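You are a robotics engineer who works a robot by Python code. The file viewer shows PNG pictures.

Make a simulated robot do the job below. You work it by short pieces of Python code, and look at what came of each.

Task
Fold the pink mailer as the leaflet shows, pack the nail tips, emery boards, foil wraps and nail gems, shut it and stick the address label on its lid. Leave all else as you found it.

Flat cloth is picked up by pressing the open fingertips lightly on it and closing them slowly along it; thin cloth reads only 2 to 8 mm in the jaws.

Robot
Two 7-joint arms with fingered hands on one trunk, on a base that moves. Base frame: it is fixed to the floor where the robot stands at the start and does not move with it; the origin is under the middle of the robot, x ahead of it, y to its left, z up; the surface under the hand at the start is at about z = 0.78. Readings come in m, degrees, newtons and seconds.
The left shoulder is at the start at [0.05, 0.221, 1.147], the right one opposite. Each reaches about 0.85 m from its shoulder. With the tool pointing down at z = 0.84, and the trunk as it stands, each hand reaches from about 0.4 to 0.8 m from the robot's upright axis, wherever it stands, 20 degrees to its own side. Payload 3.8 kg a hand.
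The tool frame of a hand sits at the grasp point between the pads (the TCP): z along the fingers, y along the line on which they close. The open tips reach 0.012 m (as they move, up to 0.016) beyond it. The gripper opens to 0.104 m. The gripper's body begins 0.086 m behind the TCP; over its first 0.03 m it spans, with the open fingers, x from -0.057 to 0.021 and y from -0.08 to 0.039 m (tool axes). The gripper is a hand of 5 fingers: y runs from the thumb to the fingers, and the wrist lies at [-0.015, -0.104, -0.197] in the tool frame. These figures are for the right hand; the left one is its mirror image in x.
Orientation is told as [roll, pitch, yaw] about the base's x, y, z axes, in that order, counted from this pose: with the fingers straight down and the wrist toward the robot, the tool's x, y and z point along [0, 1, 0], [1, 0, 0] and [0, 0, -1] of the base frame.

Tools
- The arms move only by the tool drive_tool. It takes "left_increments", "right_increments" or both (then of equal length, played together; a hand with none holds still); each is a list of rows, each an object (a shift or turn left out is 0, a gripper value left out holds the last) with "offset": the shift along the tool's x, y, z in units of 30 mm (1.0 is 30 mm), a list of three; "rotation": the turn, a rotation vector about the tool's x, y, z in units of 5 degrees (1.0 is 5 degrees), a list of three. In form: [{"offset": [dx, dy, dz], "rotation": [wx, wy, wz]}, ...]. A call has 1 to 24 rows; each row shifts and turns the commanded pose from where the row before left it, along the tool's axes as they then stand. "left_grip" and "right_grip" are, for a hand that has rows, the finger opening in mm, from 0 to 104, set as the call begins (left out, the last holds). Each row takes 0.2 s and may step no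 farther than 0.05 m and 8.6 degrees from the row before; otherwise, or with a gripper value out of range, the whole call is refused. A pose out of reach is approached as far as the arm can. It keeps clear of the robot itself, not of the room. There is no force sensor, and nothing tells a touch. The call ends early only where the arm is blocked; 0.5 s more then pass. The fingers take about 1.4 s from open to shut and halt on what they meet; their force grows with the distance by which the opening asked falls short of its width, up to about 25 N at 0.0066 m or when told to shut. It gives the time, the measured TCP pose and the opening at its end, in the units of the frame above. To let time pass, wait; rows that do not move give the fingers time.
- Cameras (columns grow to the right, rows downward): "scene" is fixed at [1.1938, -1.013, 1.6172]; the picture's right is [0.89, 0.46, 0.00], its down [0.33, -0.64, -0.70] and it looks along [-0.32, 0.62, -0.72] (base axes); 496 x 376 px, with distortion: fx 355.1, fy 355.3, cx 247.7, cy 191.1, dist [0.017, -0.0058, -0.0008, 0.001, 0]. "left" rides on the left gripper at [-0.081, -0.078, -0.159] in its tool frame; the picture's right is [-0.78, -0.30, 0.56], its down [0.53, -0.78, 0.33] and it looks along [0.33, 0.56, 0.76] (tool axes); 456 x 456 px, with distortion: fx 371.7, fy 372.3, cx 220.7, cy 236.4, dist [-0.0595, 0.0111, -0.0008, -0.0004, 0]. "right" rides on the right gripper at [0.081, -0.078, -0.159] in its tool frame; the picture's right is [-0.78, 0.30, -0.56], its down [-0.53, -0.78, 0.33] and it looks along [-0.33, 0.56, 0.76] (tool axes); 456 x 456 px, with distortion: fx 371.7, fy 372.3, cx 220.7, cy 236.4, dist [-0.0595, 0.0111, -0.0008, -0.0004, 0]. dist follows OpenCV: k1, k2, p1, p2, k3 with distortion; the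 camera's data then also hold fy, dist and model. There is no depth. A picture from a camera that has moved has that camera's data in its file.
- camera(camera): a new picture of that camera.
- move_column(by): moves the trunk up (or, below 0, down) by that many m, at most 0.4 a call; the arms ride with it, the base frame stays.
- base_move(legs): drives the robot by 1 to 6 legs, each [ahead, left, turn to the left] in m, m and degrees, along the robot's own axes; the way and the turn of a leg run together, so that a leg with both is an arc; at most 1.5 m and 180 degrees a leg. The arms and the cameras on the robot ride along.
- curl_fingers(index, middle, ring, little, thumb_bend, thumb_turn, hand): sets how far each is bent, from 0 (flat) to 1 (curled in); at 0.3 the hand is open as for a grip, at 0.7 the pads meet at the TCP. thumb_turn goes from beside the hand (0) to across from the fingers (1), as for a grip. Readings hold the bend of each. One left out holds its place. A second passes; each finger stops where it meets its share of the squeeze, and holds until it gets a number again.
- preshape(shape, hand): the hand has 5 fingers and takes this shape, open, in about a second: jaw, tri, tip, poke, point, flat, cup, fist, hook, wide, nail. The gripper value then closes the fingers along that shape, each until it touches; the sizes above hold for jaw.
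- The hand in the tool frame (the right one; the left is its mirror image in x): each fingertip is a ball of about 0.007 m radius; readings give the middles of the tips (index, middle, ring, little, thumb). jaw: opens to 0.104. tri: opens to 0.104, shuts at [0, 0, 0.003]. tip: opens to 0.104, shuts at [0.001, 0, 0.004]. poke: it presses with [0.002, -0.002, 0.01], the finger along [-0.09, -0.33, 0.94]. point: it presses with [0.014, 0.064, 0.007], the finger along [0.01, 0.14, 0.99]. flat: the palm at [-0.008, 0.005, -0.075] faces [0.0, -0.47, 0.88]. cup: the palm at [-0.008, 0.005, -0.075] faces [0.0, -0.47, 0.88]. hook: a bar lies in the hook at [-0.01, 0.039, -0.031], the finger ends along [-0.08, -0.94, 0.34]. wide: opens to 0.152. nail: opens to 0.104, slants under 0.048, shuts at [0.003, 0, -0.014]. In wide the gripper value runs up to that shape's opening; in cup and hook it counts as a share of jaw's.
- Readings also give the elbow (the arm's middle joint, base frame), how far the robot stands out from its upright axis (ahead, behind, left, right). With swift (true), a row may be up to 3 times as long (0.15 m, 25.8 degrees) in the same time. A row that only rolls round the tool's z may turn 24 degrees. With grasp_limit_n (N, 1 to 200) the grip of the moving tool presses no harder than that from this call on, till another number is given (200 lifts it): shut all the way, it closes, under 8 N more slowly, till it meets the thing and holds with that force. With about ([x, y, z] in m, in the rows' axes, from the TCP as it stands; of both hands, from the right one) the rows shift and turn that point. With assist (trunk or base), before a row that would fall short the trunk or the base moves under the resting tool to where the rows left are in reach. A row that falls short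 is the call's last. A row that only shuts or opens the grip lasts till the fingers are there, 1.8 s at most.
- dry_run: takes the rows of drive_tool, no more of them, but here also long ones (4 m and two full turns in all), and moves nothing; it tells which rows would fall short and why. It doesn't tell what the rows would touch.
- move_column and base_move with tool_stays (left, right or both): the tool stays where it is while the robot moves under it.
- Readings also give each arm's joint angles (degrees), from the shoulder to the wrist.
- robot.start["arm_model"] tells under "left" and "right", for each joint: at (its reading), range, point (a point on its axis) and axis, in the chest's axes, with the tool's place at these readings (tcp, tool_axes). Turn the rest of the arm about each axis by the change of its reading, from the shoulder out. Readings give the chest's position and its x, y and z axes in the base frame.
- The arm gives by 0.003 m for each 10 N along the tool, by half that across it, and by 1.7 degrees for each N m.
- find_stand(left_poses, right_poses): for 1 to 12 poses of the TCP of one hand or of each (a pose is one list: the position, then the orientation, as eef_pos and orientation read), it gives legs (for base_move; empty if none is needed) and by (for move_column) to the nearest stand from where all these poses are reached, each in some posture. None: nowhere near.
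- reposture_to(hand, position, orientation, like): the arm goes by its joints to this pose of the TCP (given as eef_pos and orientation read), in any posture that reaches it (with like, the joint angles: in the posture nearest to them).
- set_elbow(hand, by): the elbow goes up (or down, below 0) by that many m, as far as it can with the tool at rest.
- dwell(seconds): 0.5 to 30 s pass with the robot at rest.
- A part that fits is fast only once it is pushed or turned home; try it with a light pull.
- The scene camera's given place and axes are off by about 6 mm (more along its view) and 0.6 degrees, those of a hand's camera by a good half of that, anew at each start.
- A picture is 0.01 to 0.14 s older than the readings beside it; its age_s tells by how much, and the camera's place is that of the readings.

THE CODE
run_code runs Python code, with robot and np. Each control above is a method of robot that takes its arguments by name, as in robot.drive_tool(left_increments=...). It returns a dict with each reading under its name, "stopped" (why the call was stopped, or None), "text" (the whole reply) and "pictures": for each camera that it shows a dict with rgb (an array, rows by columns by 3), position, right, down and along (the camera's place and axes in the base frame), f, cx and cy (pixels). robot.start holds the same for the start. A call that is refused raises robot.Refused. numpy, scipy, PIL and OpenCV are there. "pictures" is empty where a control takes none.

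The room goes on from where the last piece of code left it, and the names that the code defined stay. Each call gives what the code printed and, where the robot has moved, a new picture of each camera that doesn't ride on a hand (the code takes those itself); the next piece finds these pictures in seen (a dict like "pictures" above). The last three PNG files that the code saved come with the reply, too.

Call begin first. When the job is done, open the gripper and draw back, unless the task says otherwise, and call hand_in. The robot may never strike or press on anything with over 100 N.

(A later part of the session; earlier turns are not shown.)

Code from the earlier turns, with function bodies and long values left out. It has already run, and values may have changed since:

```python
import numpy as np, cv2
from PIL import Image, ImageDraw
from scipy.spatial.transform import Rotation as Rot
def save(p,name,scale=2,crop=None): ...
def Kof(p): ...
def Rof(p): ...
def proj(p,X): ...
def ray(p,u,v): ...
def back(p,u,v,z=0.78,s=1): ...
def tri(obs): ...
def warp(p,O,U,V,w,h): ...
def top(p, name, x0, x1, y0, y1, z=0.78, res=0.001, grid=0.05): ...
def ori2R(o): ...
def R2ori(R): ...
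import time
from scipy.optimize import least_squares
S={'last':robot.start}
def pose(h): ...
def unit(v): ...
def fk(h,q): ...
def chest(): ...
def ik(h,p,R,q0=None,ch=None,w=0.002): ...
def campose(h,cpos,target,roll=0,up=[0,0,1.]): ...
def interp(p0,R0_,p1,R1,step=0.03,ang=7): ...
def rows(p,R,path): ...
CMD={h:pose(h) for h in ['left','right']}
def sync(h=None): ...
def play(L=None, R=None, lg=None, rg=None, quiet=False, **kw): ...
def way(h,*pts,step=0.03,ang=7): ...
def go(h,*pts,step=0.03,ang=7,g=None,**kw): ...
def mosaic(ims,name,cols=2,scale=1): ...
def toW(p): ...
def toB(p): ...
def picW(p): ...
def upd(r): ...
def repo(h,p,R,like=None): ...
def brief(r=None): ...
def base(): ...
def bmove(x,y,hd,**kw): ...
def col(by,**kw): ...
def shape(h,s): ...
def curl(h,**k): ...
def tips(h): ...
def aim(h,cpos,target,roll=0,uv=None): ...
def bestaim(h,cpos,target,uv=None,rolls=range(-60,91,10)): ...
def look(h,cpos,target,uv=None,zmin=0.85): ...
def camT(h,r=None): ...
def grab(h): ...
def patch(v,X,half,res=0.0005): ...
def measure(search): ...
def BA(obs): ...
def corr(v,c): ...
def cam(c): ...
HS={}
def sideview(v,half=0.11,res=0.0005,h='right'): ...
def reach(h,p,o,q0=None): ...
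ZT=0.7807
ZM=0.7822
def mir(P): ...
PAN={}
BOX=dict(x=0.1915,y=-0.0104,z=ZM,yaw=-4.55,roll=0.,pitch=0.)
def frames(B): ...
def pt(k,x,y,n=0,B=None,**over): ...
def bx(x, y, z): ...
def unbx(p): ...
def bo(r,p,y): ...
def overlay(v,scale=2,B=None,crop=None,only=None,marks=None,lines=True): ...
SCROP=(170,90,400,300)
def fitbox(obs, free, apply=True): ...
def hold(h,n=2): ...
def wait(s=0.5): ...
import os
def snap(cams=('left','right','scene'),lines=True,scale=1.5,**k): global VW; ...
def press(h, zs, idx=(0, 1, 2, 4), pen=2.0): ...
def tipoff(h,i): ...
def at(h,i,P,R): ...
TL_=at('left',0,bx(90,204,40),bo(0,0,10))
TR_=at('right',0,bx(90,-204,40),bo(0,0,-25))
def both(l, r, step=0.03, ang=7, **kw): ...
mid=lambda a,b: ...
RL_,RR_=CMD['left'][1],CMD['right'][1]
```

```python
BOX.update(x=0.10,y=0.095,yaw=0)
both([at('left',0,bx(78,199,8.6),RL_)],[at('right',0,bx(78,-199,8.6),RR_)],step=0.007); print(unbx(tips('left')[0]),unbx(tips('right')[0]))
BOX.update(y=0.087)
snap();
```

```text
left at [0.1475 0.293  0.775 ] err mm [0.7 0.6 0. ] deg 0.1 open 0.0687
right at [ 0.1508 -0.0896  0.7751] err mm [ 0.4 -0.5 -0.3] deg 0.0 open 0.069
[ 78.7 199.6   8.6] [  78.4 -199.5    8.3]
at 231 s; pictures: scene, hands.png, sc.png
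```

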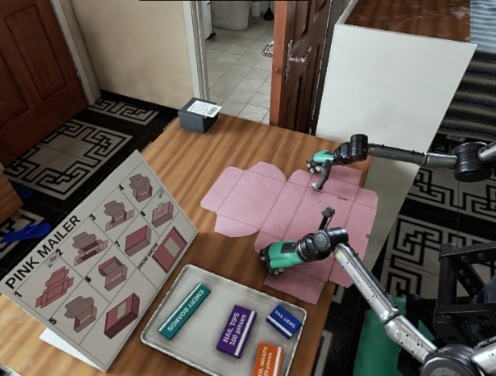

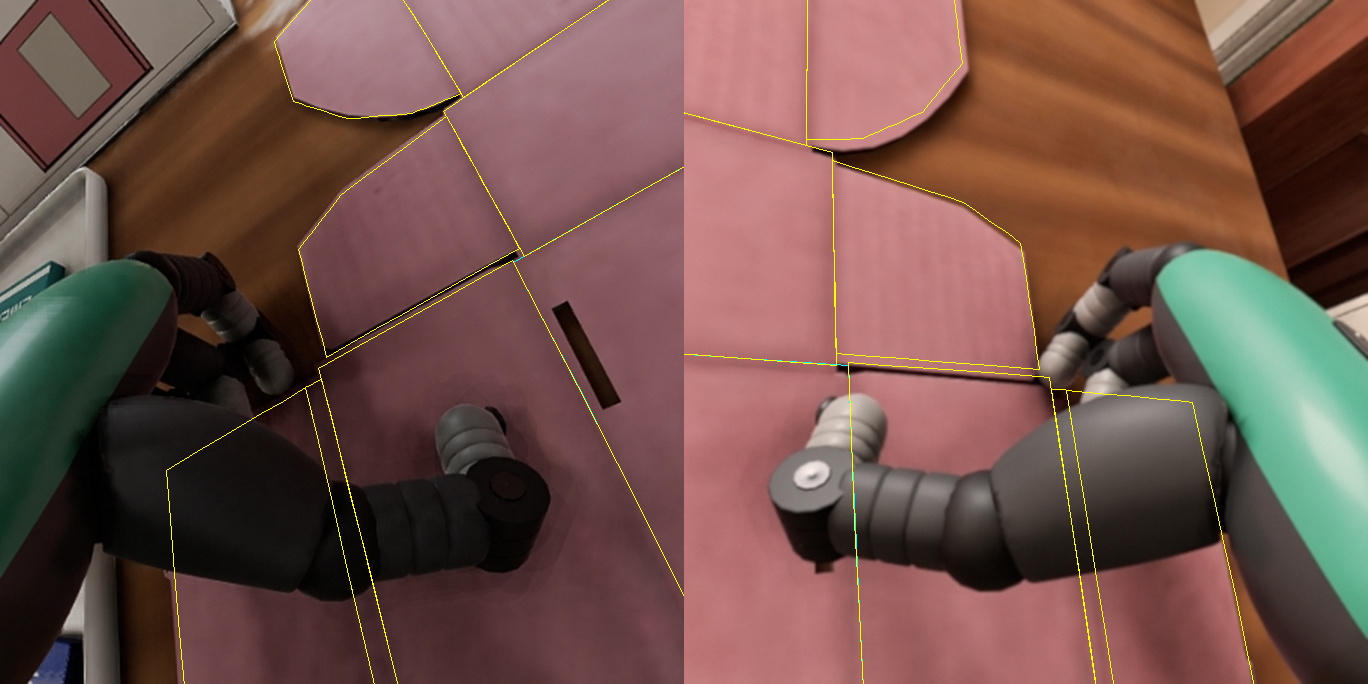

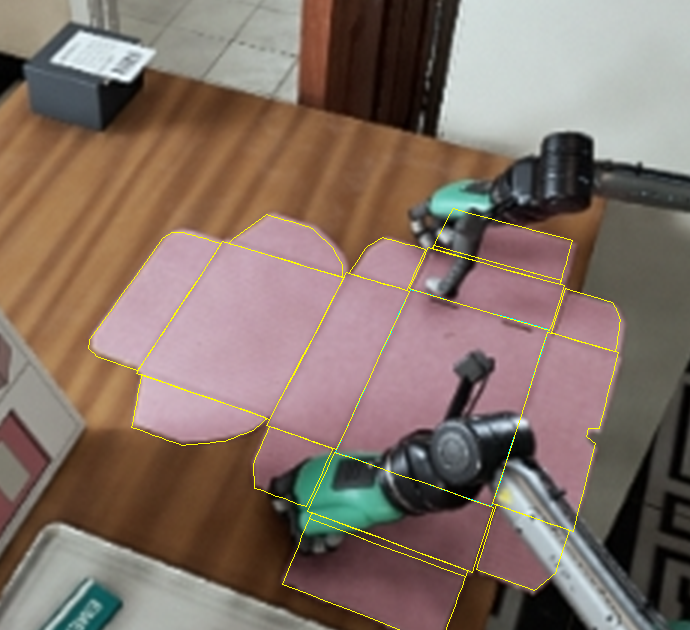

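```python
src8=r'''
FING={'i':((0.010,0.033,-0.080),(0.047,0.0265,0.0165)),'m':((-0.010,0.036,-0.084),(0.051,0.029,0.017)),'r':((-0.027,0.031,-0.083),(0.047,0.027,0.0165)),'l':((-0.044,0.024,-0.085),(0.040,0.022,0.016))}
def chain(D,L,fa):
    # planar three links, tip distance D; fa(t) gives the two joint angles
    best=None
    for t in np.linspace(0,1.9,96):
        a1,a2=fa(t); P=np.cumsum([[L[0],0],[L[1]*np.cos(a1),L[1]*np.sin(a1)],[L[2]*np.cos(a1+a2),L[2]*np.sin(a1+a2)]],0)
        e=abs(np.linalg.norm(P[2])-D)
        if best is None or e<best[0]: best=(e,P)
    P=best[1]; a=np.arctan2(P[2,1],P[2,0]); return P@np.array([[np.cos(a),-np.sin(a)],[np.sin(a),np.cos(a)]])*D/np.linalg.norm(P[2])
def handmodel(h,ft=None,nail=None):
    ft=np.array(S['last'][h+'_fingertips'] if ft is None else ft,float).copy(); g=1 if h=='right' else -1; ft[:,0]*=g
    if nail is None: nail=S['last'][h+'_shape']=='nail'
    out=[]
    def cap(n,a,b,r0,r1=None):
        a=np.array(a);b=np.array(b); k=max(2,int(np.linalg.norm(b-a)/0.006)+1)
        for t in np.linspace(0,1,k): out.append((n,*(a+(b-a)*t),r0+((r1 or r0)-r0)*t))
    for j,(n,(M,L)) in enumerate(FING.items()):
        M=np.array(M); d=ft[j]-M; D=np.linalg.norm(d); e1=d/D; e2=unit(np.cross([1.,0,0],e1))
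        P=chain(D,L,lambda t:(t,0.9*t)); J=[M+p[0]*e1+p[1]*e2 for p in P]
        cap(n+'1',M,J[0],0.009); cap(n+'2',J[0],J[1],0.008); cap(n+'3',J[1],J[2],0.007)
        cap('palm',M,(M[0]*0.6-0.006,-0.045,-0.122),0.011,0.02)
    M=np.array([0.008,-0.027,-0.097]); d=ft[4]-M; D=np.linalg.norm(d); e1=d/D; e2=np.array([0,0.87,0.49]) if ft[4][0]>0.03 else np.array([0,1.,0]); e2=unit(e2-(e2@e1)*e1)
    P=chain(D,(0.051,0.035,0.020),(lambda t:(0.2,t)) if nail else (lambda t:(t*0.9,t))); J=[M+p[0]*e1+p[1]*e2 for p in P]
    cap('t1',M,J[0],0.014,0.011); cap('t2',J[0],J[1],0.009); cap('t3',J[1],J[2],0.0085,0.0073)
    cap('wrist',(-0.015,-0.066,-0.146),(-0.015,-0.104,-0.197),0.036,0.045); cap('cam',(0.081,-0.082,-0.165),(0.085,-0.088,-0.172),0.022)
    N=np.array([o[0] for o in out]); A=np.array([o[1:] for o in out],float); A[:,0]*=g
    return N,A[:,:3],A[:,3]
def polydist(Q,P):
    P=np.array(P,float)/1000; a=P; b=np.roll(P,-1,0); ab=b-a
    t=np.clip(((Q[:,None,:2]-a)*ab).sum(2)/(ab*ab).sum(1),0,1); d=np.linalg.norm(Q[:,None,:2]-(a+t[...,None]*ab),axis=2).min(1)
    cr=((a[:,1]>Q[:,None,1])!=(b[:,1]>Q[:,None,1]))&(Q[:,None,0]<a[:,0]+(Q[:,None,1]-a[:,1])*ab[:,0]/np.where(ab[:,1]==0,1e-9,ab[:,1]))
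    d[cr.sum(1)%2==1]=0
    return np.hypot(d,Q[:,2])-0.0015
def clear(HMd,P,B=None,lim=0.006,other=None,skip=()):
    N,C,r=HMd; p,R=P; X=C@R.T+p; T=frames(B or BOX); res={}
    def add(k,d):
        for n in set(N[d<lim]):
            if (n,k) not in skip and n not in skip and k not in skip: res[n+'-'+k]=round(float(d[N==n].min())*1000,1)
    for k in PAN: add(k,polydist((X-T[k][1])@T[k][0],PAN[k][3])-r)
    add('table',np.hypot(np.maximum(0.002-X[:,0],0),np.maximum(X[:,2]-ZT,0))-r)
    add('cabinet',np.where((X[:,0]>-0.2)&(X[:,2]<1.25),X[:,1]+0.325-r-0.01,1))
    add('tray',np.linalg.norm(np.maximum(np.abs(X-[0.205,0.53,0.78])-[0.18,0.125,0.022],0),axis=1)-r)
    if other:
        (N2,C2,r2),(p2,R2)=other; X2=C2@R2.T+p2; add('hand',(np.linalg.norm(X[:,None]-X2[None],axis=2)-r2[None]).min(1)-r-0.004)
    return res
def drawhand(im,v,HMd,P,scale,crop=None):
    N,C,r=HMd; X=C@P[1].T+P[0]; uv=(proj(v,X)+0.5)*scale-0.5; d=ImageDraw.Draw(im)
    if crop: uv=uv-np.array(crop[:2])*scale
    z=(X-v['position'])@v['along']
    for (u,w),rr,zz in zip(uv,r,z):
        if zz>0.03: q=rr/zz*v['f']*scale; d.ellipse([u-q,w-q,u+q,w+q],outline=(0,255,0))
    return im
'''
open('h8.py','w').write(src8); exec(src8)
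both([CMD['left'][0]+[0.008,0.004,0],CMD['left'][0]+[0.008,0.004,0.05],CMD['left'][0]+[-0.03,-0.04,0.13]],[CMD['right'][0]+[0.008,-0.006,0],CMD['right'][0]+[0.008,-0.006,0.05],CMD['right'][0]+[-0.05,0.03,0.13]],step=0.02)
sync(); snap(('left','right'))
v=HS[('nail',48)]; P_=(np.array([0.0989,-0.1,0.9773]),ori2R([0,0,0]))
a=drawhand(overlay(v,2,lines=False),v,handmodel('right',[[0.0021,0.0308,-0.0138],[-0.0089,-0.0025,-0.0476],[-0.0244,-0.0068,-0.0547],[-0.0367,-0.0079,-0.0609],[0.0012,-0.0321,-0.0136]],True),P_,2).crop((350,0,912,500))
v=HS[('poke',None)]
b=drawhand(overlay(v,2,lines=False),v,handmodel('right',[[0.002,0.0039,0.0035],[-0.0094,-0.0041,-0.043],[-0.0258,-0.0063,-0.0511],[-0.0381,-0.008,-0.055],[0.0098,-0.0007,-0.0379]],False),P_,2).crop((350,0,912,500))
mosaic([a,b],'m.png',2)
```

```text
left at [0.1179 0.2509 0.9059] err mm [ 1.1 -1.5  0.9] deg 0.2 open 0.0686
right at [ 0.1002 -0.0614  0.905 ] err mm [-0.2 -2.3 -0.4] deg 0.1 open 0.0689
at 233 s; pictures: scene, hands.png, m.png
```

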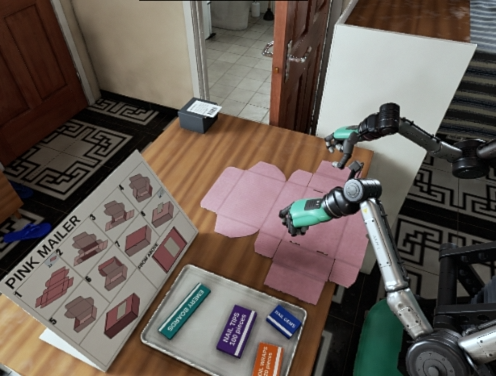

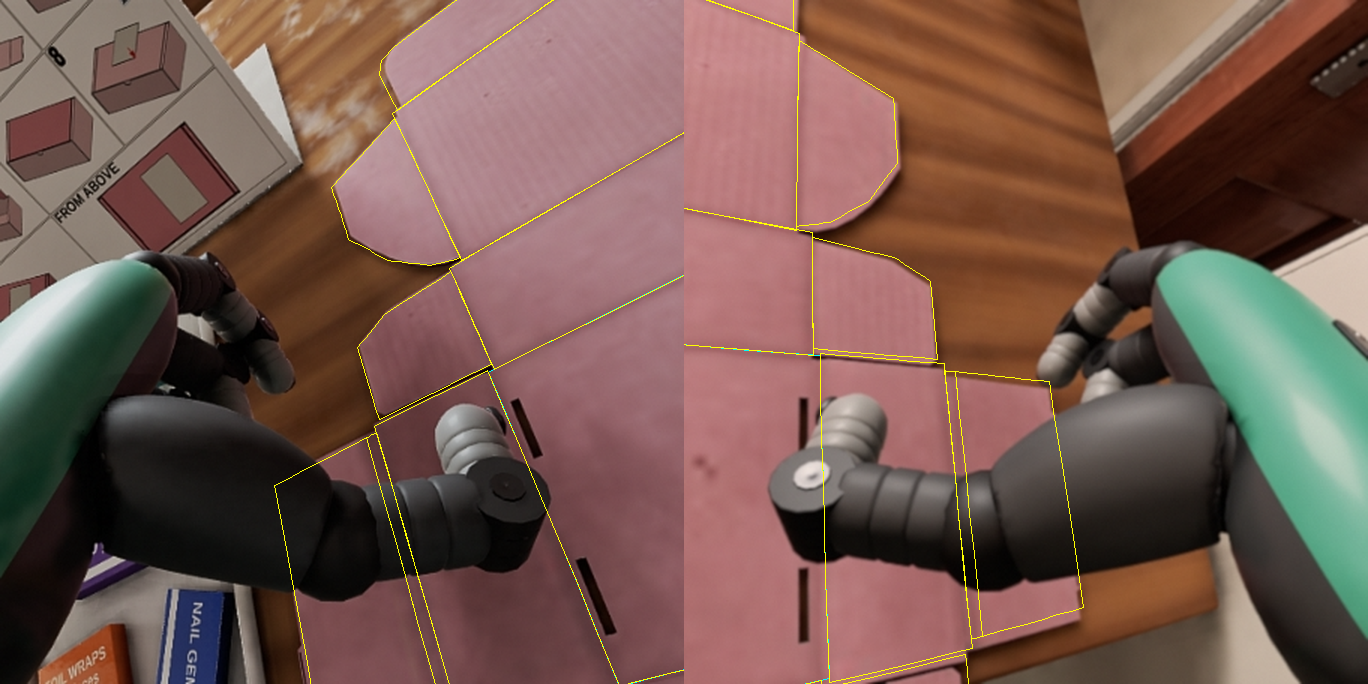

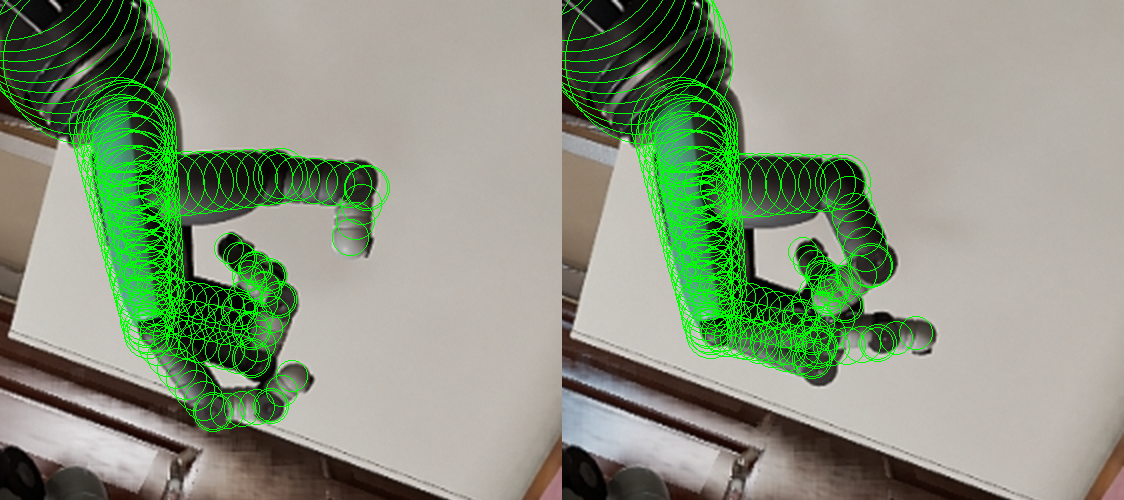

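```python
src9=r'''
from scipy.ndimage import map_coordinates
EDG=[]
for k,(par,hp,dd,P) in PAN.items():
    P=np.array(P,float)
    for a,b in zip(P,np.roll(P,-1,0)):
        L=np.linalg.norm(b-a); n=int(L/6)
        if n<1: continue
        hinge=None
        for k2,(p2,hp2,d2,_) in PAN.items():
            if p2 and (k2==k or p2==k) and abs((a-hp2)@d2)<0.6 and abs((b-hp2)@d2)<0.6: hinge=k2
        if hinge==k: continue
        for t in (np.arange(n)+0.5)/n: EDG.append((k,np.r_[a+(b-a)*t,0]/1000,np.r_[(b-a)/L,0],hinge))
EK=np.array([e[0] for e in EDG]); EP=np.array([e[1] for e in EDG]); ED=np.array([e[2] for e in EDG]); EH=[e[3] for e in EDG]
def edgepts(B):
    T=frames(B); X=np.zeros_like(EP); D=np.zeros_like(EP)
    for k in PAN:
        m=EK==k; X[m]=EP[m]@T[k][0].T+T[k][1]; D[m]=ED[m]@T[k][0].T
    return X,D,T
def occluders():
    C=[];r=[]
    for h in ('left','right'):
        N,c,rr=handmodel(h); p,R=pose(h); C.append(c@R.T+p); r.append(rr+0.004)
        w=p+R@[0.015 if h=='left' else -0.015,-0.104,-0.197]; e=np.array(S['last'][h+'_elbow'])
        C.append(np.linspace(w,e,14)); r.append(np.full(14,0.055))
    return np.vstack(C),np.concatenate(r)
_cam=cam
def cam(c):
    p=_cam(c); p['occ']=occluders(); return p
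def visible(v,X,T):
    o=v['position']; d=X-o; L=np.linalg.norm(d,axis=1); d=d/L[:,None]; ok=np.ones(len(X),bool)
    for k in PAN:
        R,t=T[k]; ol=R.T@(o-t); dl=d@R; s=-ol[2]/np.where(abs(dl[:,2])<1e-6,1e-6,dl[:,2]); m=(s>0)&(s<L-0.004)&(EK!=k)&ok
        if m.any(): Q=ol+s[m,None]*dl[m]; ok[np.where(m)[0][polydist(Q,PAN[k][3])<0.0]]=False
    if 'occ' in v:
        C,r=v['occ']; c=C-o; keep=np.linalg.norm(c,axis=1)>r+0.012; c=c[keep]; r=r[keep]
        s=d@c.T; dist2=(c*c).sum(1)[None]-s*s; ok&=~((dist2<r[None]**2)&(s>0)&(s<L[:,None]+0.005)).any(1)
    return ok
def autofit(views,free,ks=(10,6,3,2),verbose=True,prior=None):
    ims=[cv2.GaussianBlur(np.log(v['rgb'].astype(np.float32)+12),(0,0),0.8) for v in views]
    B=dict(BOX); sc=np.array([0.001 if k in ('x','y','z') else 1. for k in free]); x00=np.array([B[k] for k in free])
    for K in ks:
        X,D,T=edgepts(B); data=[]
        for v,im in zip(views,ims):
            ok=visible(v,X,T)&np.array([h is None or abs(B[h])>35 for h in EH]); uv=proj(v,X); H_,W_=im.shape[:2]
            ok&=(uv[:,0]>3)&(uv[:,1]>3)&(uv[:,0]<W_-4)&(uv[:,1]<H_-4); idx=np.where(ok)[0]
            if not len(idx): continue
            t=proj(v,X[idx]+D[idx]*0.001)-uv[idx]; t/=np.linalg.norm(t,axis=1)[:,None]+1e-9; n=np.c_[-t[:,1],t[:,0]]
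            kk=max(2,K*(0.5 if v['hand']=='scene' else 1.5)); ss=np.arange(-kk-1,kk+1.01,0.5); Pp=uv[idx][:,None]+ss[None,:,None]*n[:,None]
            pr=np.stack([map_coordinates(im[...,c],[Pp[...,1],Pp[...,0]],order=1,mode='nearest') for c in range(3)],-1)
            df=pr[:,4:]-pr[:,:-4]; g=np.sqrt(0.3*df.mean(2)**2+(df[...,2]-df[...,1])**2*2+(df[...,0]-df[...,1])**2); s2=ss[2:-2]
            j=(g*np.exp(-0.5*(s2/kk)**2)).argmax(1); gm=g[np.arange(len(j)),j]; m=gm>0.045
            data.append((v,idx[m],(uv[idx]+s2[j][:,None]*n)[m],n[m],np.clip(gm[m]/0.2,0.3,1)))
        def f(x):
            Bb=dict(B); Bb.update(zip(free,x)); Xb=edgepts(Bb)[0]
            return np.concatenate([((proj(v,Xb[i])-u)*n).sum(1)*w for v,i,u,n,w in data]+[(x-x00)/sc*0.03])
        s=least_squares(f,[B[k] for k in free],x_scale=sc,loss='cauchy',f_scale=max(0.8,K/3),max_nfev=12,diff_step=None); B.update(zip(free,map(float,s.x)))
    cnt={k:int(sum((EK[d[1]]==k).sum() for d in data)) for k in free if k in PAN}
    if verbose: print('fit',{k:round(B[k],4 if k in ('x','y','z') else 1) for k in free},'med px %.2f'%np.median(abs(s.fun)),'n',len(s.fun),cnt)
    BOX.update(B)
def show(views=None,scale=1.5,**k):
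    views=views or VW
    hs=[overlay(v,scale,**k) for c,v in views.items() if c!='scene']
    if hs: mosaic(hs,'hands.png',len(hs))
    if 'scene' in views: overlay(views['scene'],3,crop=SCROP,**k).save('sc.png')
def see(free=None,cams=('left','right','scene'),ks=(10,6,3,2),shown=None,**k):
    global VW
    VW={c:cam(c) for c in cams}
    if free: autofit(list(VW.values()),free,ks)
    show({c:VW[c] for c in (shown or cams)},**k)
'''
open('h9.py','w').write(src9); exec(src9)
VW={c:cam(c) for c in ('left','right','scene')}
t0=time.time(); autofit(list(VW.values()),['x','y','yaw','z']); print(time.time()-t0); BOX['z']=ZM
shape('left','poke'); shape('right','nail'); play(R=hold('right'),rg=48,quiet=True); wait(1)
HL=handmodel('left'); HR=handmodel('right'); print(S['last']['left_fingertips'],S['last']['right_fingertips'])
PL=at('left',0,bx(20,35,10),bo(0,0,-45))
print(clear(HL,PL),ik('left',*PL)[:3])
RR_=bo(0,-30,15)
for a in (-10,0,20,45,70,90,110,130,140):
    P=at('right',4,pt('fw',-137,-55,-9,fw=a),RR_); B=dict(BOX,fw=a)
    print(a,clear(HR,P,B,other=(HL,PL)),clear(HL,PL,B,skip=('base','table')),np.round(ik('right',*P)[0]),round(ik('right',*P)[1],4))
```

```text
fit {'x': 0.0985, 'y': 0.0885, 'yaw': -0.8, 'z': 0.7838} med px 0.50 n 541 {}
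0.41339707374572754
[[-0.0033, 0.0006, 0.0025], [0.009, -0.0038, -0.0464], [0.0251, -0.0065, -0.0551], [0.0369, -0.0085, -0.0619], [-0.0063, -0.0032, -0.0408]] [[0.0014, 0.0307, -0.0133], [-0.0093, -0.0041, -0.0464], [-0.0256, -0.0074, -0.0558], [-0.0375, -0.0078, -0.0618], [0.0006, -0.0311, -0.0134]]
{'i3-base': -0.0, 'i3-table': 3.0} (array([ 37.837 ,  16.0878, -48.8473,  87.2638,  34.5717, -61.1541,  -0.1356]), np.float64(7.798031017749203e-06), np.float64(0.003751183036024039))
-10 {'i3-base': 4.8, 'i3-fw': 3.9, 't2-fw': -1.6, 't3-fw': 0.2, 'i3-table': 5.9} {} [-14.  40. -36. 121. -46. -34.  73.] 0.0
0 {'t3-fw': 0.2, 't2-fw': 0.5} {} [-15.  41. -36. 123. -44. -35.  71.] 0.0
20 {'t3-fw': 0.2, 't2-fw': 5.6} {} [-15.  43. -35. 127. -40. -37.  68.] 0.0
45 {'t3-fw': 0.2} {} [-13.  43. -33. 130. -33. -39.  62.] 0.0
70 {'t3-fw': 0.2} {} [-10.  42. -32. 130. -26. -41.  56.] 0.0
90 {'t3-fw': 0.2} {} [ -6.  41. -32. 129. -21. -42.  53.] 0.0
110 {'t3-fw': 0.2} {} [ -2.  39. -32. 125. -17. -41.  50.] 0.0
130 {'t3-fw': 0.2} {'t1-fw': 2.1, 't2-fw': 4.1} [  1.  37. -32. 121. -15. -39.  48.] 0.0
140 {'t3-fw': 0.2, 't2-fw': 3.5} {'t1-fw': 1.7, 't2-fw': 2.1} [  2.  36. -32. 119. -15. -38.  48.] 0.0
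at 239 s; pictures: scene
```

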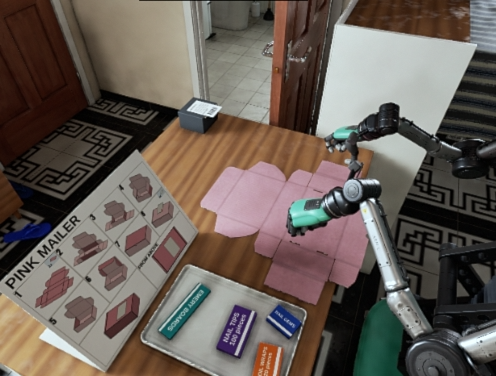

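```python
bmove(-0.44,0.11,0)
RL_=bo(0,0,-45); RR_=bo(0,-30,15)
both([at('left',0,bx(30,35,60),RL_)],[at('right',4,bx(-175,-55,90),RR_)]); sync()
go('left',at('left',0,bx(30,35,20),RL_)); sync('left'); press('left',3,idx=(0,),pen=2.5)
go('right',at('right',4,bx(-170,-55,-13),RR_),step=0.02); sync('right')
go('right',at('right',4,bx(-139,-55,-12),RR_),step=0.01); print(unbx(tips('right')[4]))
see(['x','y','yaw','fw']); brief()
```

```text
base [-0.4392  0.1122  0.4   ] None []
left at [0.1327 0.127  0.8433] err mm [1.7 1.3 0.1] deg 0.0 open 0.0
right at [-0.0421  0.0447  0.8743] err mm [ 2.4  1.  -0.3] deg 0.4 open 0.0489
left at [0.1325 0.1269 0.8034] err mm [1.5 1.1 0.2] deg 0.0 open 0.0
left pressed: err mm [ 0.1 -0.9  2.8] tips z [ 9.9 59.2 67.9 74.7 53.6]
right at [-0.0425  0.0427  0.7728] err mm [-3.  -0.9  1.2] deg 0.3 open 0.0489
right at [-0.005   0.0438  0.7719] err mm [ 3.5  0.6 -0.7] deg 0.2 open 0.0489
[-135.5  -54.3  -12.8]
fit {'x': 0.1001, 'y': 0.0869, 'yaw': -1.1, 'fw': -2.9} med px 0.49 n 547 {'fw': 21}
t 248.8 stopped None base [-0.439  0.112  0.4  ] chest [-0.443  0.11   1.202]
  left [0.1316 0.1258 0.7934] [  0.   -0.3 -45.8] open 0.0 q [44.3, 15.7, -46.0, 74.2, 44.1, -57.6, -11.5] elb [-0.206  0.39   0.988]
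  right [-0.005   0.0438  0.7719] [ -0.1 -30.1  14.1] open 0.0489 q [-3.7, 31.0, -39.9, 114.0, -37.9, -36.4, 62.4] elb [-0.416 -0.244  0.937]
at 249 s; pictures: scene, hands.png, sc.png
```

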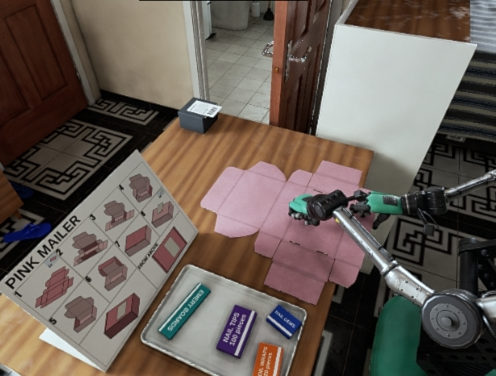

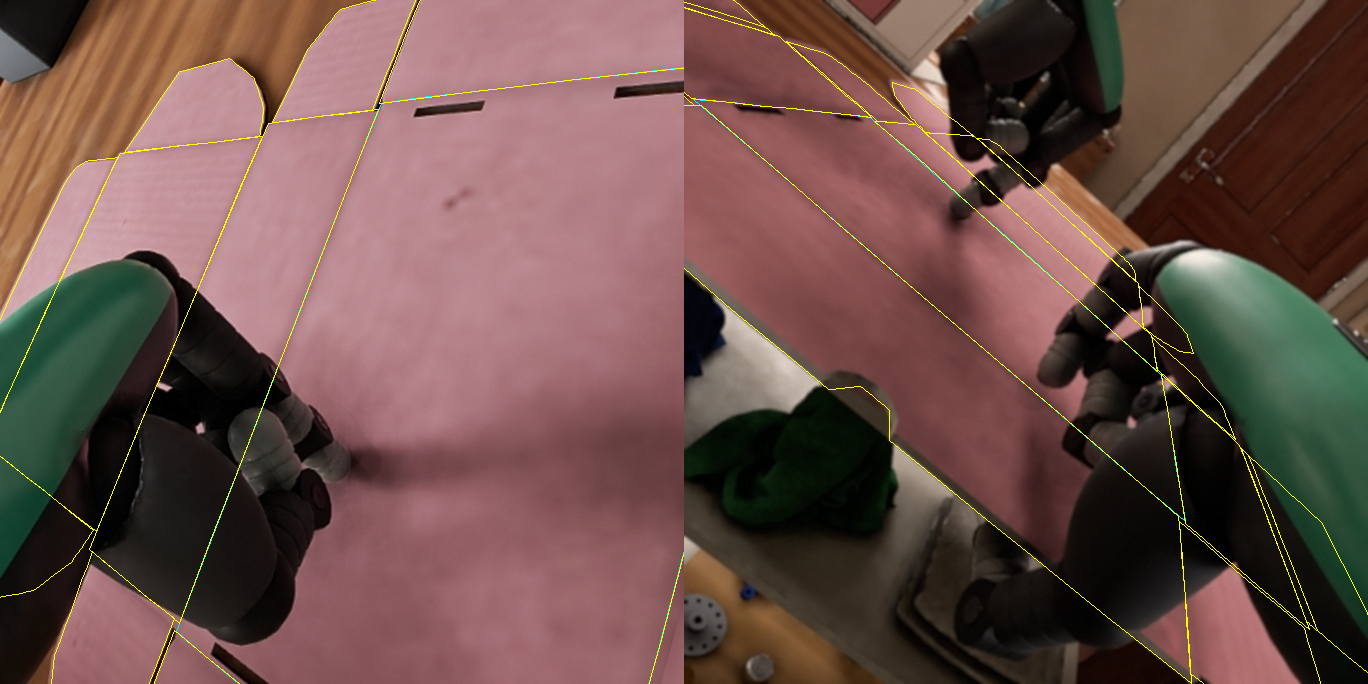

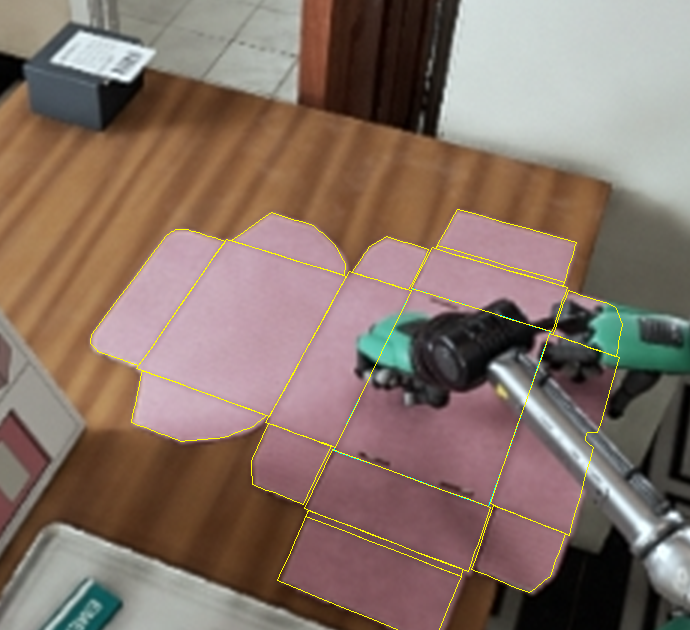

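```python
def arc(h,i,panel,x,y,n,hinge,angles,R):
    return [at(h,i,pt(panel,x,y,n,**{hinge:a}),R(a) if callable(R) else R) for a in angles]
play(R=arc('right',4,'fw',-138,-55,-9,'fw',np.linspace(0,95,17),RR_))
BOX['fw']=95; see(['x','y','yaw','fw','eFL','eFR'],shown=('scene',)); os.replace('sc.png','sc1.png'); print(unbx(tips('right')[4]),S['last']['right_fingertips'][4])
play(R=arc('right',4,'fw',-138,-55,-9,'fw',np.linspace(90,20,8),RR_)); wait(1)
best=None
def scan(key,vals,views):
    # picks the angle whose silhouette best matches the pink mask
    sc=[]
    for a in vals:
        B=dict(BOX); B.update({k:a for k in ([key] if isinstance(key,str) else key)}); sc.append(sum(silh(v,B) for v in views))
    a=vals[int(np.argmin(sc))]; BOX.update({k:float(a) for k in ([key] if isinstance(key,str) else key)}); return a
def pinkmask(v):
    if 'pm' not in v:
        a=cv2.GaussianBlur(v['rgb'].astype(np.float32),(0,0),0.8); r,g,b=a[...,0],a[...,1],a[...,2]
        v['pm']=(r>1.12*g)&(b>0.93*g)&(r>35)
        oc=np.zeros(r.shape,np.uint8); C,rr=v['occ']; uv=proj(v,C); z=(C-v['position'])@v['along']
        for (u,w),q,zz in zip(uv,rr,z):
            if zz>0.03 and u>-5000: cv2.circle(oc,(int(u),int(w)),int(q/zz*v['f']),1,-1)
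        v['om']=oc>0
    return v['pm'],v['om']
def silh(v,B):
    pm,om=pinkmask(v); m=np.zeros(pm.shape,np.uint8); T=frames(B)
    for k in PAN:
        P=np.array(PAN[k][3],float); P=np.c_[P,np.zeros(len(P))]/1000@T[k][0].T+T[k][1]
        Q=np.vstack([np.linspace(a,b,6)[:-1] for a,b in zip(P,np.roll(P,-1,0))]); uv=proj(v,Q); uv=uv[uv[:,0]>-5000]
        if len(uv)>2: cv2.fillPoly(m,[np.round(uv*8).astype(np.int32)],1,shift=3)
    return (((m>0)!=pm)&~om).sum()*(4 if v['hand']=='scene' else 1)
VW={c:cam(c) for c in ('left','right','scene')}
print(scan('fw',np.arange(0,100,4),list(VW.values()))); autofit(list(VW.values()),['x','y','yaw','fw','eFL','eFR']); show()
```

```text
right at [0.0521 0.0422 0.8472] err mm [-0.1  1.2 -1.5] deg 0.2 open 0.0484
fit {'x': 0.1094, 'y': 0.0805, 'yaw': 3.2, 'fw': 96.5, 'eFL': -5.6, 'eFR': 18.2} med px 0.42 n 521 {'fw': 22, 'eFL': 30, 'eFR': 5}
[-94.4 -39.4  63.1] [0.0024, -0.0322, -0.0146]
right at [0.0123 0.0262 0.796 ] err mm [ 2.3  2.1 -2.4] deg 0.2 open 0.0485
36
fit {'x': 0.1156, 'y': 0.0774, 'yaw': 6.7, 'fw': 33.8, 'eFL': -1.6, 'eFR': 2.3} med px 0.48 n 549 {'fw': 18, 'eFL': 24, 'eFR': 18}
at 256 s; pictures: scene, sc1.png, hands.png, sc.png
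```

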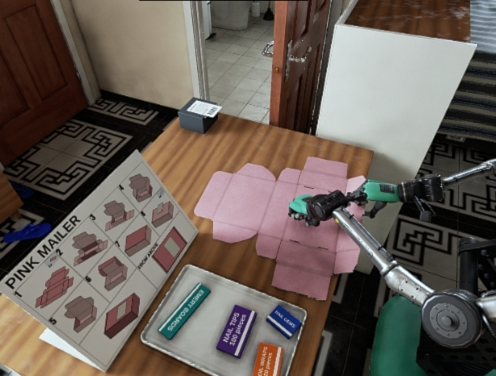

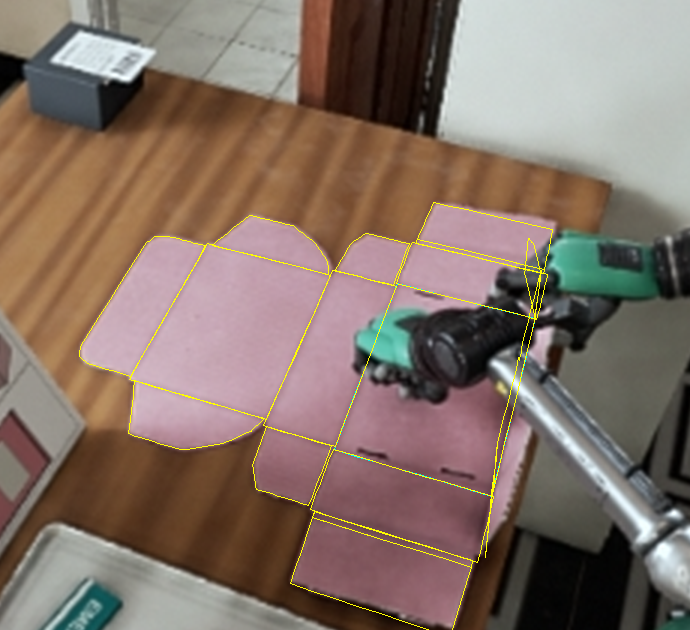

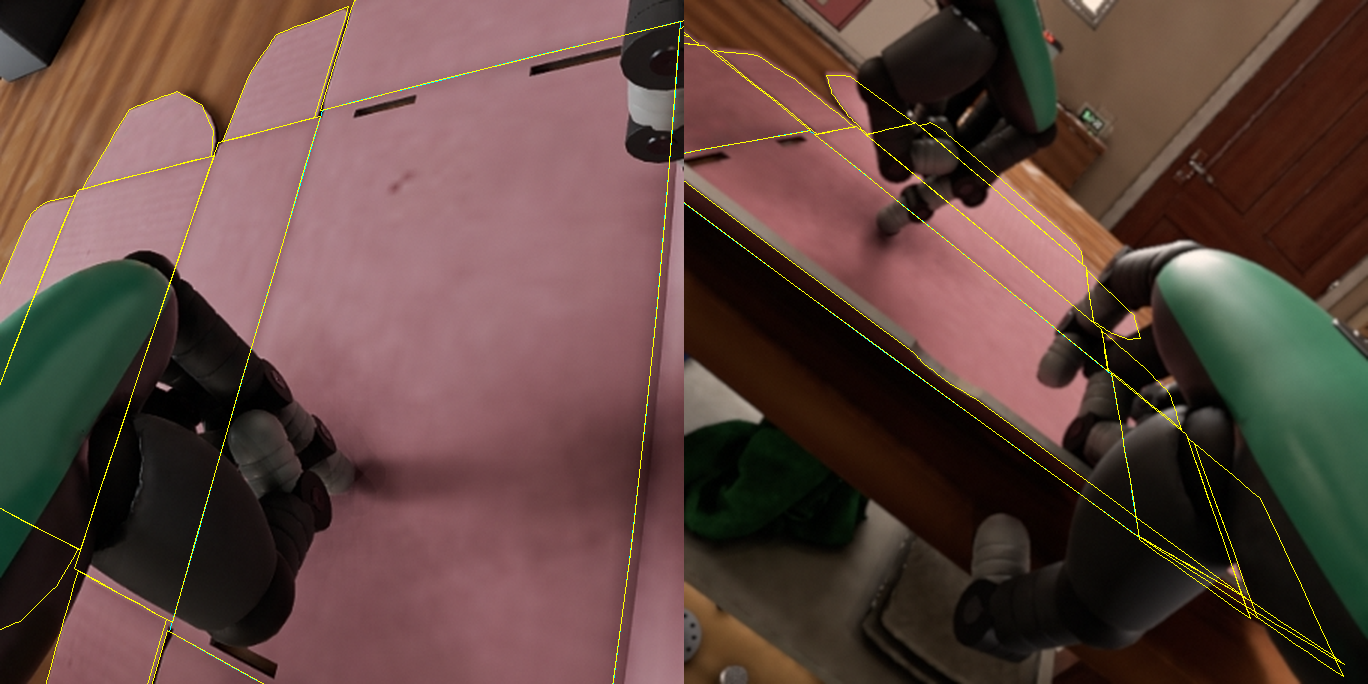

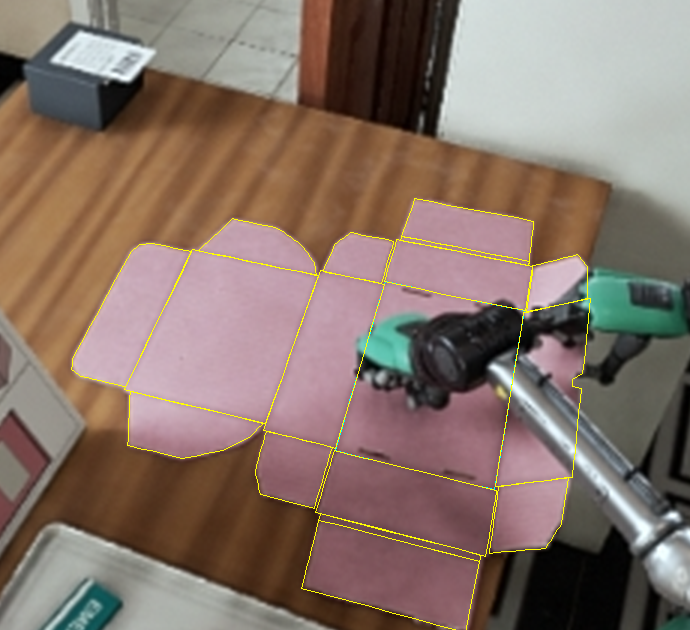

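```python
go('left',CMD['left'][0]+[0,0,0.07],quiet=True); shape('left','jaw'); play(L=hold('left'),lg=95,quiet=True); wait(0.7)
RL_=bo(0,0,-85); RR_=bo(0,-30,10)
HL=handmodel('left'); HR=handmodel('right'); PL=(bx(28,10,13),RL_); print(clear(HL,PL),ik('left',*PL)[:3])
for a in (30,60,90,110,130,140,150):
    P=at('right',4,pt('fw',-138,-25,-9,fw=a),RR_); B=dict(BOX,fw=a)
    print(a,clear(HR,P,B,other=(HL,PL)),clear(HL,PL,B,skip=('base','table')))
RR2=bo(0,-50,10)
for a in (110,130,140,150):
    P=at('right',4,pt('fw',-138,-25,-9,fw=a),RR2); B=dict(BOX,fw=a)
    print(a,clear(HR,P,B,other=(HL,PL)))
```

```text
{'t3-base': 0.6, 'i3-base': -2.1, 'm3-base': -1.0, 'r3-base': 3.5, 'i3-table': 0.9, 'm3-table': 2.0, 't3-table': 3.6} (array([ 55.3067,   2.2016, -40.811 ,  45.6418,  62.8133, -66.4198, -59.8762]), np.float64(1.7913391783040637e-05), np.float64(0.0059260314360433065))
30 {'t3-fw': 0.2} {}
60 {'t3-fw': 0.2} {}
90 {'t3-fw': 0.2} {}
110 {'t3-fw': 0.2, 'i3-hand': -3.9, 'i2-hand': -4.9} {}
130 {'t3-fw': 0.2, 'i1-hand': -6.8, 'i2-hand': -21.9, 'm2-hand': -2.9, 'i3-hand': -20.9, 'm1-hand': -3.9} {}
140 {'t3-fw': 0.2, 't2-fw': 3.6, 'r1-hand': 1.4, 'r2-hand': 2.4, 'i1-hand': -10.9, 'i2-hand': -15.6, 'm2-hand': -13.3, 'i3-hand': -10.2, 'm1-hand': -14.3} {}
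150 {'t3-fw': 0.2, 't2-fw': 0.2, 'r1-hand': -3.6, 'r2-hand': -2.6, 'i1-hand': -20.5, 'i2-hand': -20.0, 'm2-hand': -18.6, 'i3-hand': -3.9, 'm1-hand': -19.6} {}
110 {'t3-fw': 0.2}
130 {'t3-fw': 0.2, 't2-fw': 0.2, 'i3-hand': 0.2, 'i2-hand': -0.5}
140 {'t3-fw': -2.8, 't2-fw': -3.3, 'i3-hand': -10.2, 'i2-hand': -10.2}
150 {'t3-fw': -6.2, 't2-fw': -6.7, 'i1-hand': 1.5, 'i2-hand': -19.6, 'm2-hand': -0.3, 'i3-hand': -18.6, 'm1-hand': -1.3}
at 259 s; pictures: scene
```

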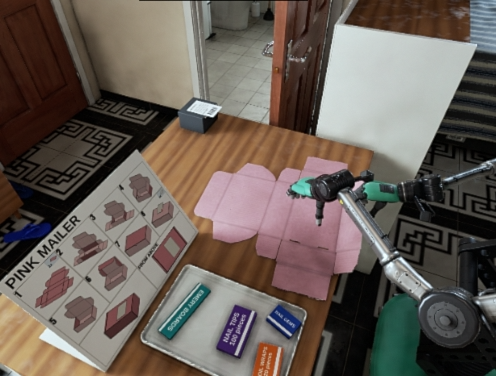

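```python
go('right',CMD['right'][0]+[-0.03,0,0.0],quiet=True)
curl('right',index=0.97); wait(0.5); print(S['last']['right_fingertips'])
HR=handmodel('right'); PL=(bx(50,15,13),RL_); print(clear(HL,PL),ik('left',*PL)[:3])
for pit in (-30,-40):
  for a in (30,90,110,130,140,150):
    P=at('right',4,pt('fw',-138,-25,-9,fw=a),bo(0,pit,10)); B=dict(BOX,fw=a)
    print(pit,a,clear(HR,P,B,other=(HL,PL)),clear(HL,PL,B,skip=('base','table','bw')))
```

```text
[[0.0054, -0.0051, -0.0374], [-0.0093, -0.0041, -0.0464], [-0.0249, -0.0071, -0.0553], [-0.0375, -0.0078, -0.0618], [0.0004, -0.0324, -0.0139]]
{'t3-base': 0.6, 'i3-base': -2.1, 'm3-base': -1.0, 'r3-base': 4.4, 'm3-bw': 4.0, 'r3-bw': 3.5, 'i3-table': 0.9, 'm3-table': 2.0, 't3-table': 3.6} (array([ 60.811 ,  -2.2104, -37.1692,  32.1583,  63.0242, -65.5472, -67.2909]), np.float64(3.739460979348527e-05), np.float64(0.01121504547664648))
-30 30 {'t3-fw': 0.2} {}
-30 90 {'t3-fw': 0.2} {}
-30 110 {'t3-fw': 0.2} {}
-30 130 {'t3-fw': 0.2} {}
-30 140 {'t3-fw': 0.2} {}
-30 150 {'t3-fw': 0.2, 'm2-hand': 1.7, 'm1-hand': 0.7, 'i1-hand': 2.5, 'i2-hand': 3.5} {}
-40 30 {'t3-fw': 0.2} {}
-40 90 {'t3-fw': 0.2} {}
-40 110 {'t3-fw': 0.2} {}
-40 130 {'t3-fw': 0.2} {}
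-40 140 {'t3-fw': 0.2} {}
-40 150 {'t3-fw': 0.2, 't2-fw': 3.4} {}
at 262 s; pictures: scene
```

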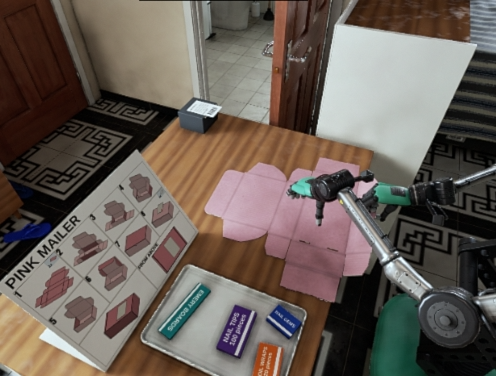

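```python
VW={c:cam(c) for c in ('left','right','scene')}; vs=list(VW.values())
def coarse(free,views,steps=None,it=3):
    for j in range(it):
        for k in free:
            st={'x':0.004,'y':0.004,'z':0.002,'yaw':1.5,'roll':1.5,'pitch':1.5}.get(k,6)/(1+j*0.5); scan(k,BOX[k]+st*np.arange(-6,7),views)
coarse(['x','y','yaw','fw'],vs); autofit(vs,['x','y','yaw','fw']); show(); print(unbx(tips('right')))
```

```text
fit {'x': 0.0858, 'y': 0.0701, 'yaw': 4.7, 'fw': 30.5} med px 0.48 n 550 {'fw': 20}
[[-128.9  -34.6   45.9]
 [-130.   -49.7   54.1]
 [-134.3  -66.3   60.3]
 [-136.   -79.4   65.5]
 [-139.8  -41.4   11.8]]
at 263 s; pictures: hands.png, sc.png
```

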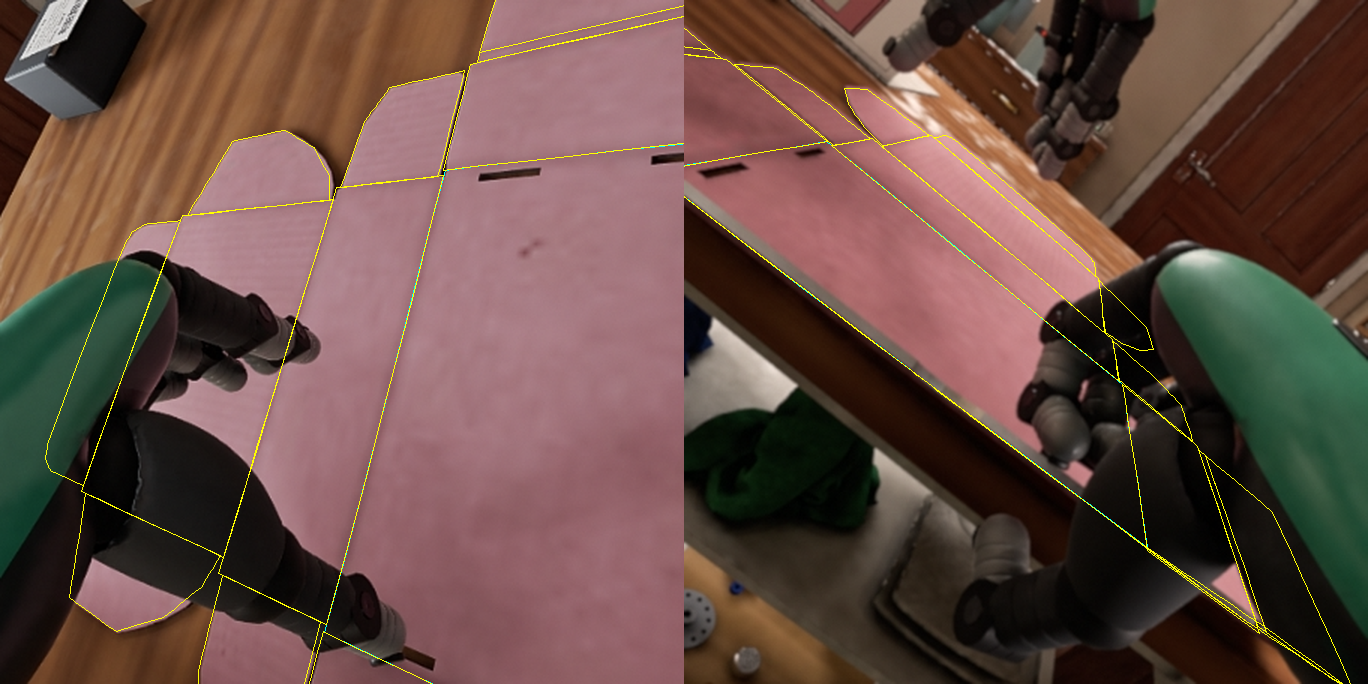

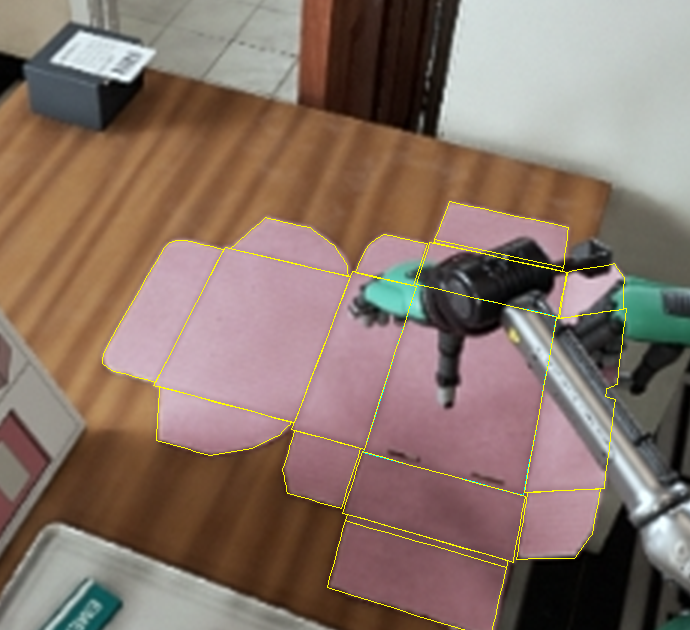

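```python
def level(h,R,i=0,j=4):
    # tilts R about the tool's x so that tips i and j are level
    d=R@(tipoff(h,i)-tipoff(h,j)); a=np.arctan2(d[2],np.hypot(d[0],d[1])); ax=unit(np.cross(d,[0,0,1.]))
    return Rot.from_rotvec(-ax*a).as_matrix()@R
RL_=level('left',bo(0,0,-85)); RR_=bo(0,-35,10)
go('left',(bx(45,15,30),RL_)); wait(0.5); sync('left'); press('left',3,pen=5); print(unbx(tips('left')))
go('right',at('right',4,pt('fw',-138,-25,-14,fw=25),RR_),step=0.01)
play(R=arc('right',4,'fw',-138,-25,-9,'fw',np.linspace(30,135,19),RR_))
BOX['fw']=130; VW={c:cam(c) for c in ('left','right','scene')}; vs=list(VW.values()); coarse(['x','yaw','fw'],vs,it=2); autofit(vs,['x','y','yaw','fw']); show(); print(unbx(tips('right')[4]),S['last']['right_fingertips'][4],pose('left')[0]-CMD['left'][0])
```

```text
left at [0.1275 0.0883 0.8105] err mm [-1.9 -0.4 -0.2] deg 0.2 open 0.0967
left pressed: err mm [-1.  -1.1  3.4] tips z [ 8.8 10.  14.5 32.2  8.1]
[[ 41.  -37.4   8.8]
 [ 59.1 -40.6  10. ]
 [ 73.8 -39.1  14.5]
 [ 89.2 -35.2  32.2]
 [ 37.8  69.9   8.1]]
right at [-0.0144  0.0432  0.802 ] err mm [ 1.9  0.9 -0.9] deg 0.3 open 0.0326
right at [0.0835 0.0509 0.8404] err mm [0.6 0.6 0.8] deg 0.1 open 0.0328
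fit {'x': 0.1011, 'y': 0.0606, 'yaw': 13.4, 'fw': 99.9} med px 0.49 n 420 {'fw': 16}
[-53.4  -3.2  52.7] [0.0028, -0.0318, -0.0138] [ 0.0006 -0.0005  0.0027]
at 271 s; pictures: scene, hands.png, sc.png
```

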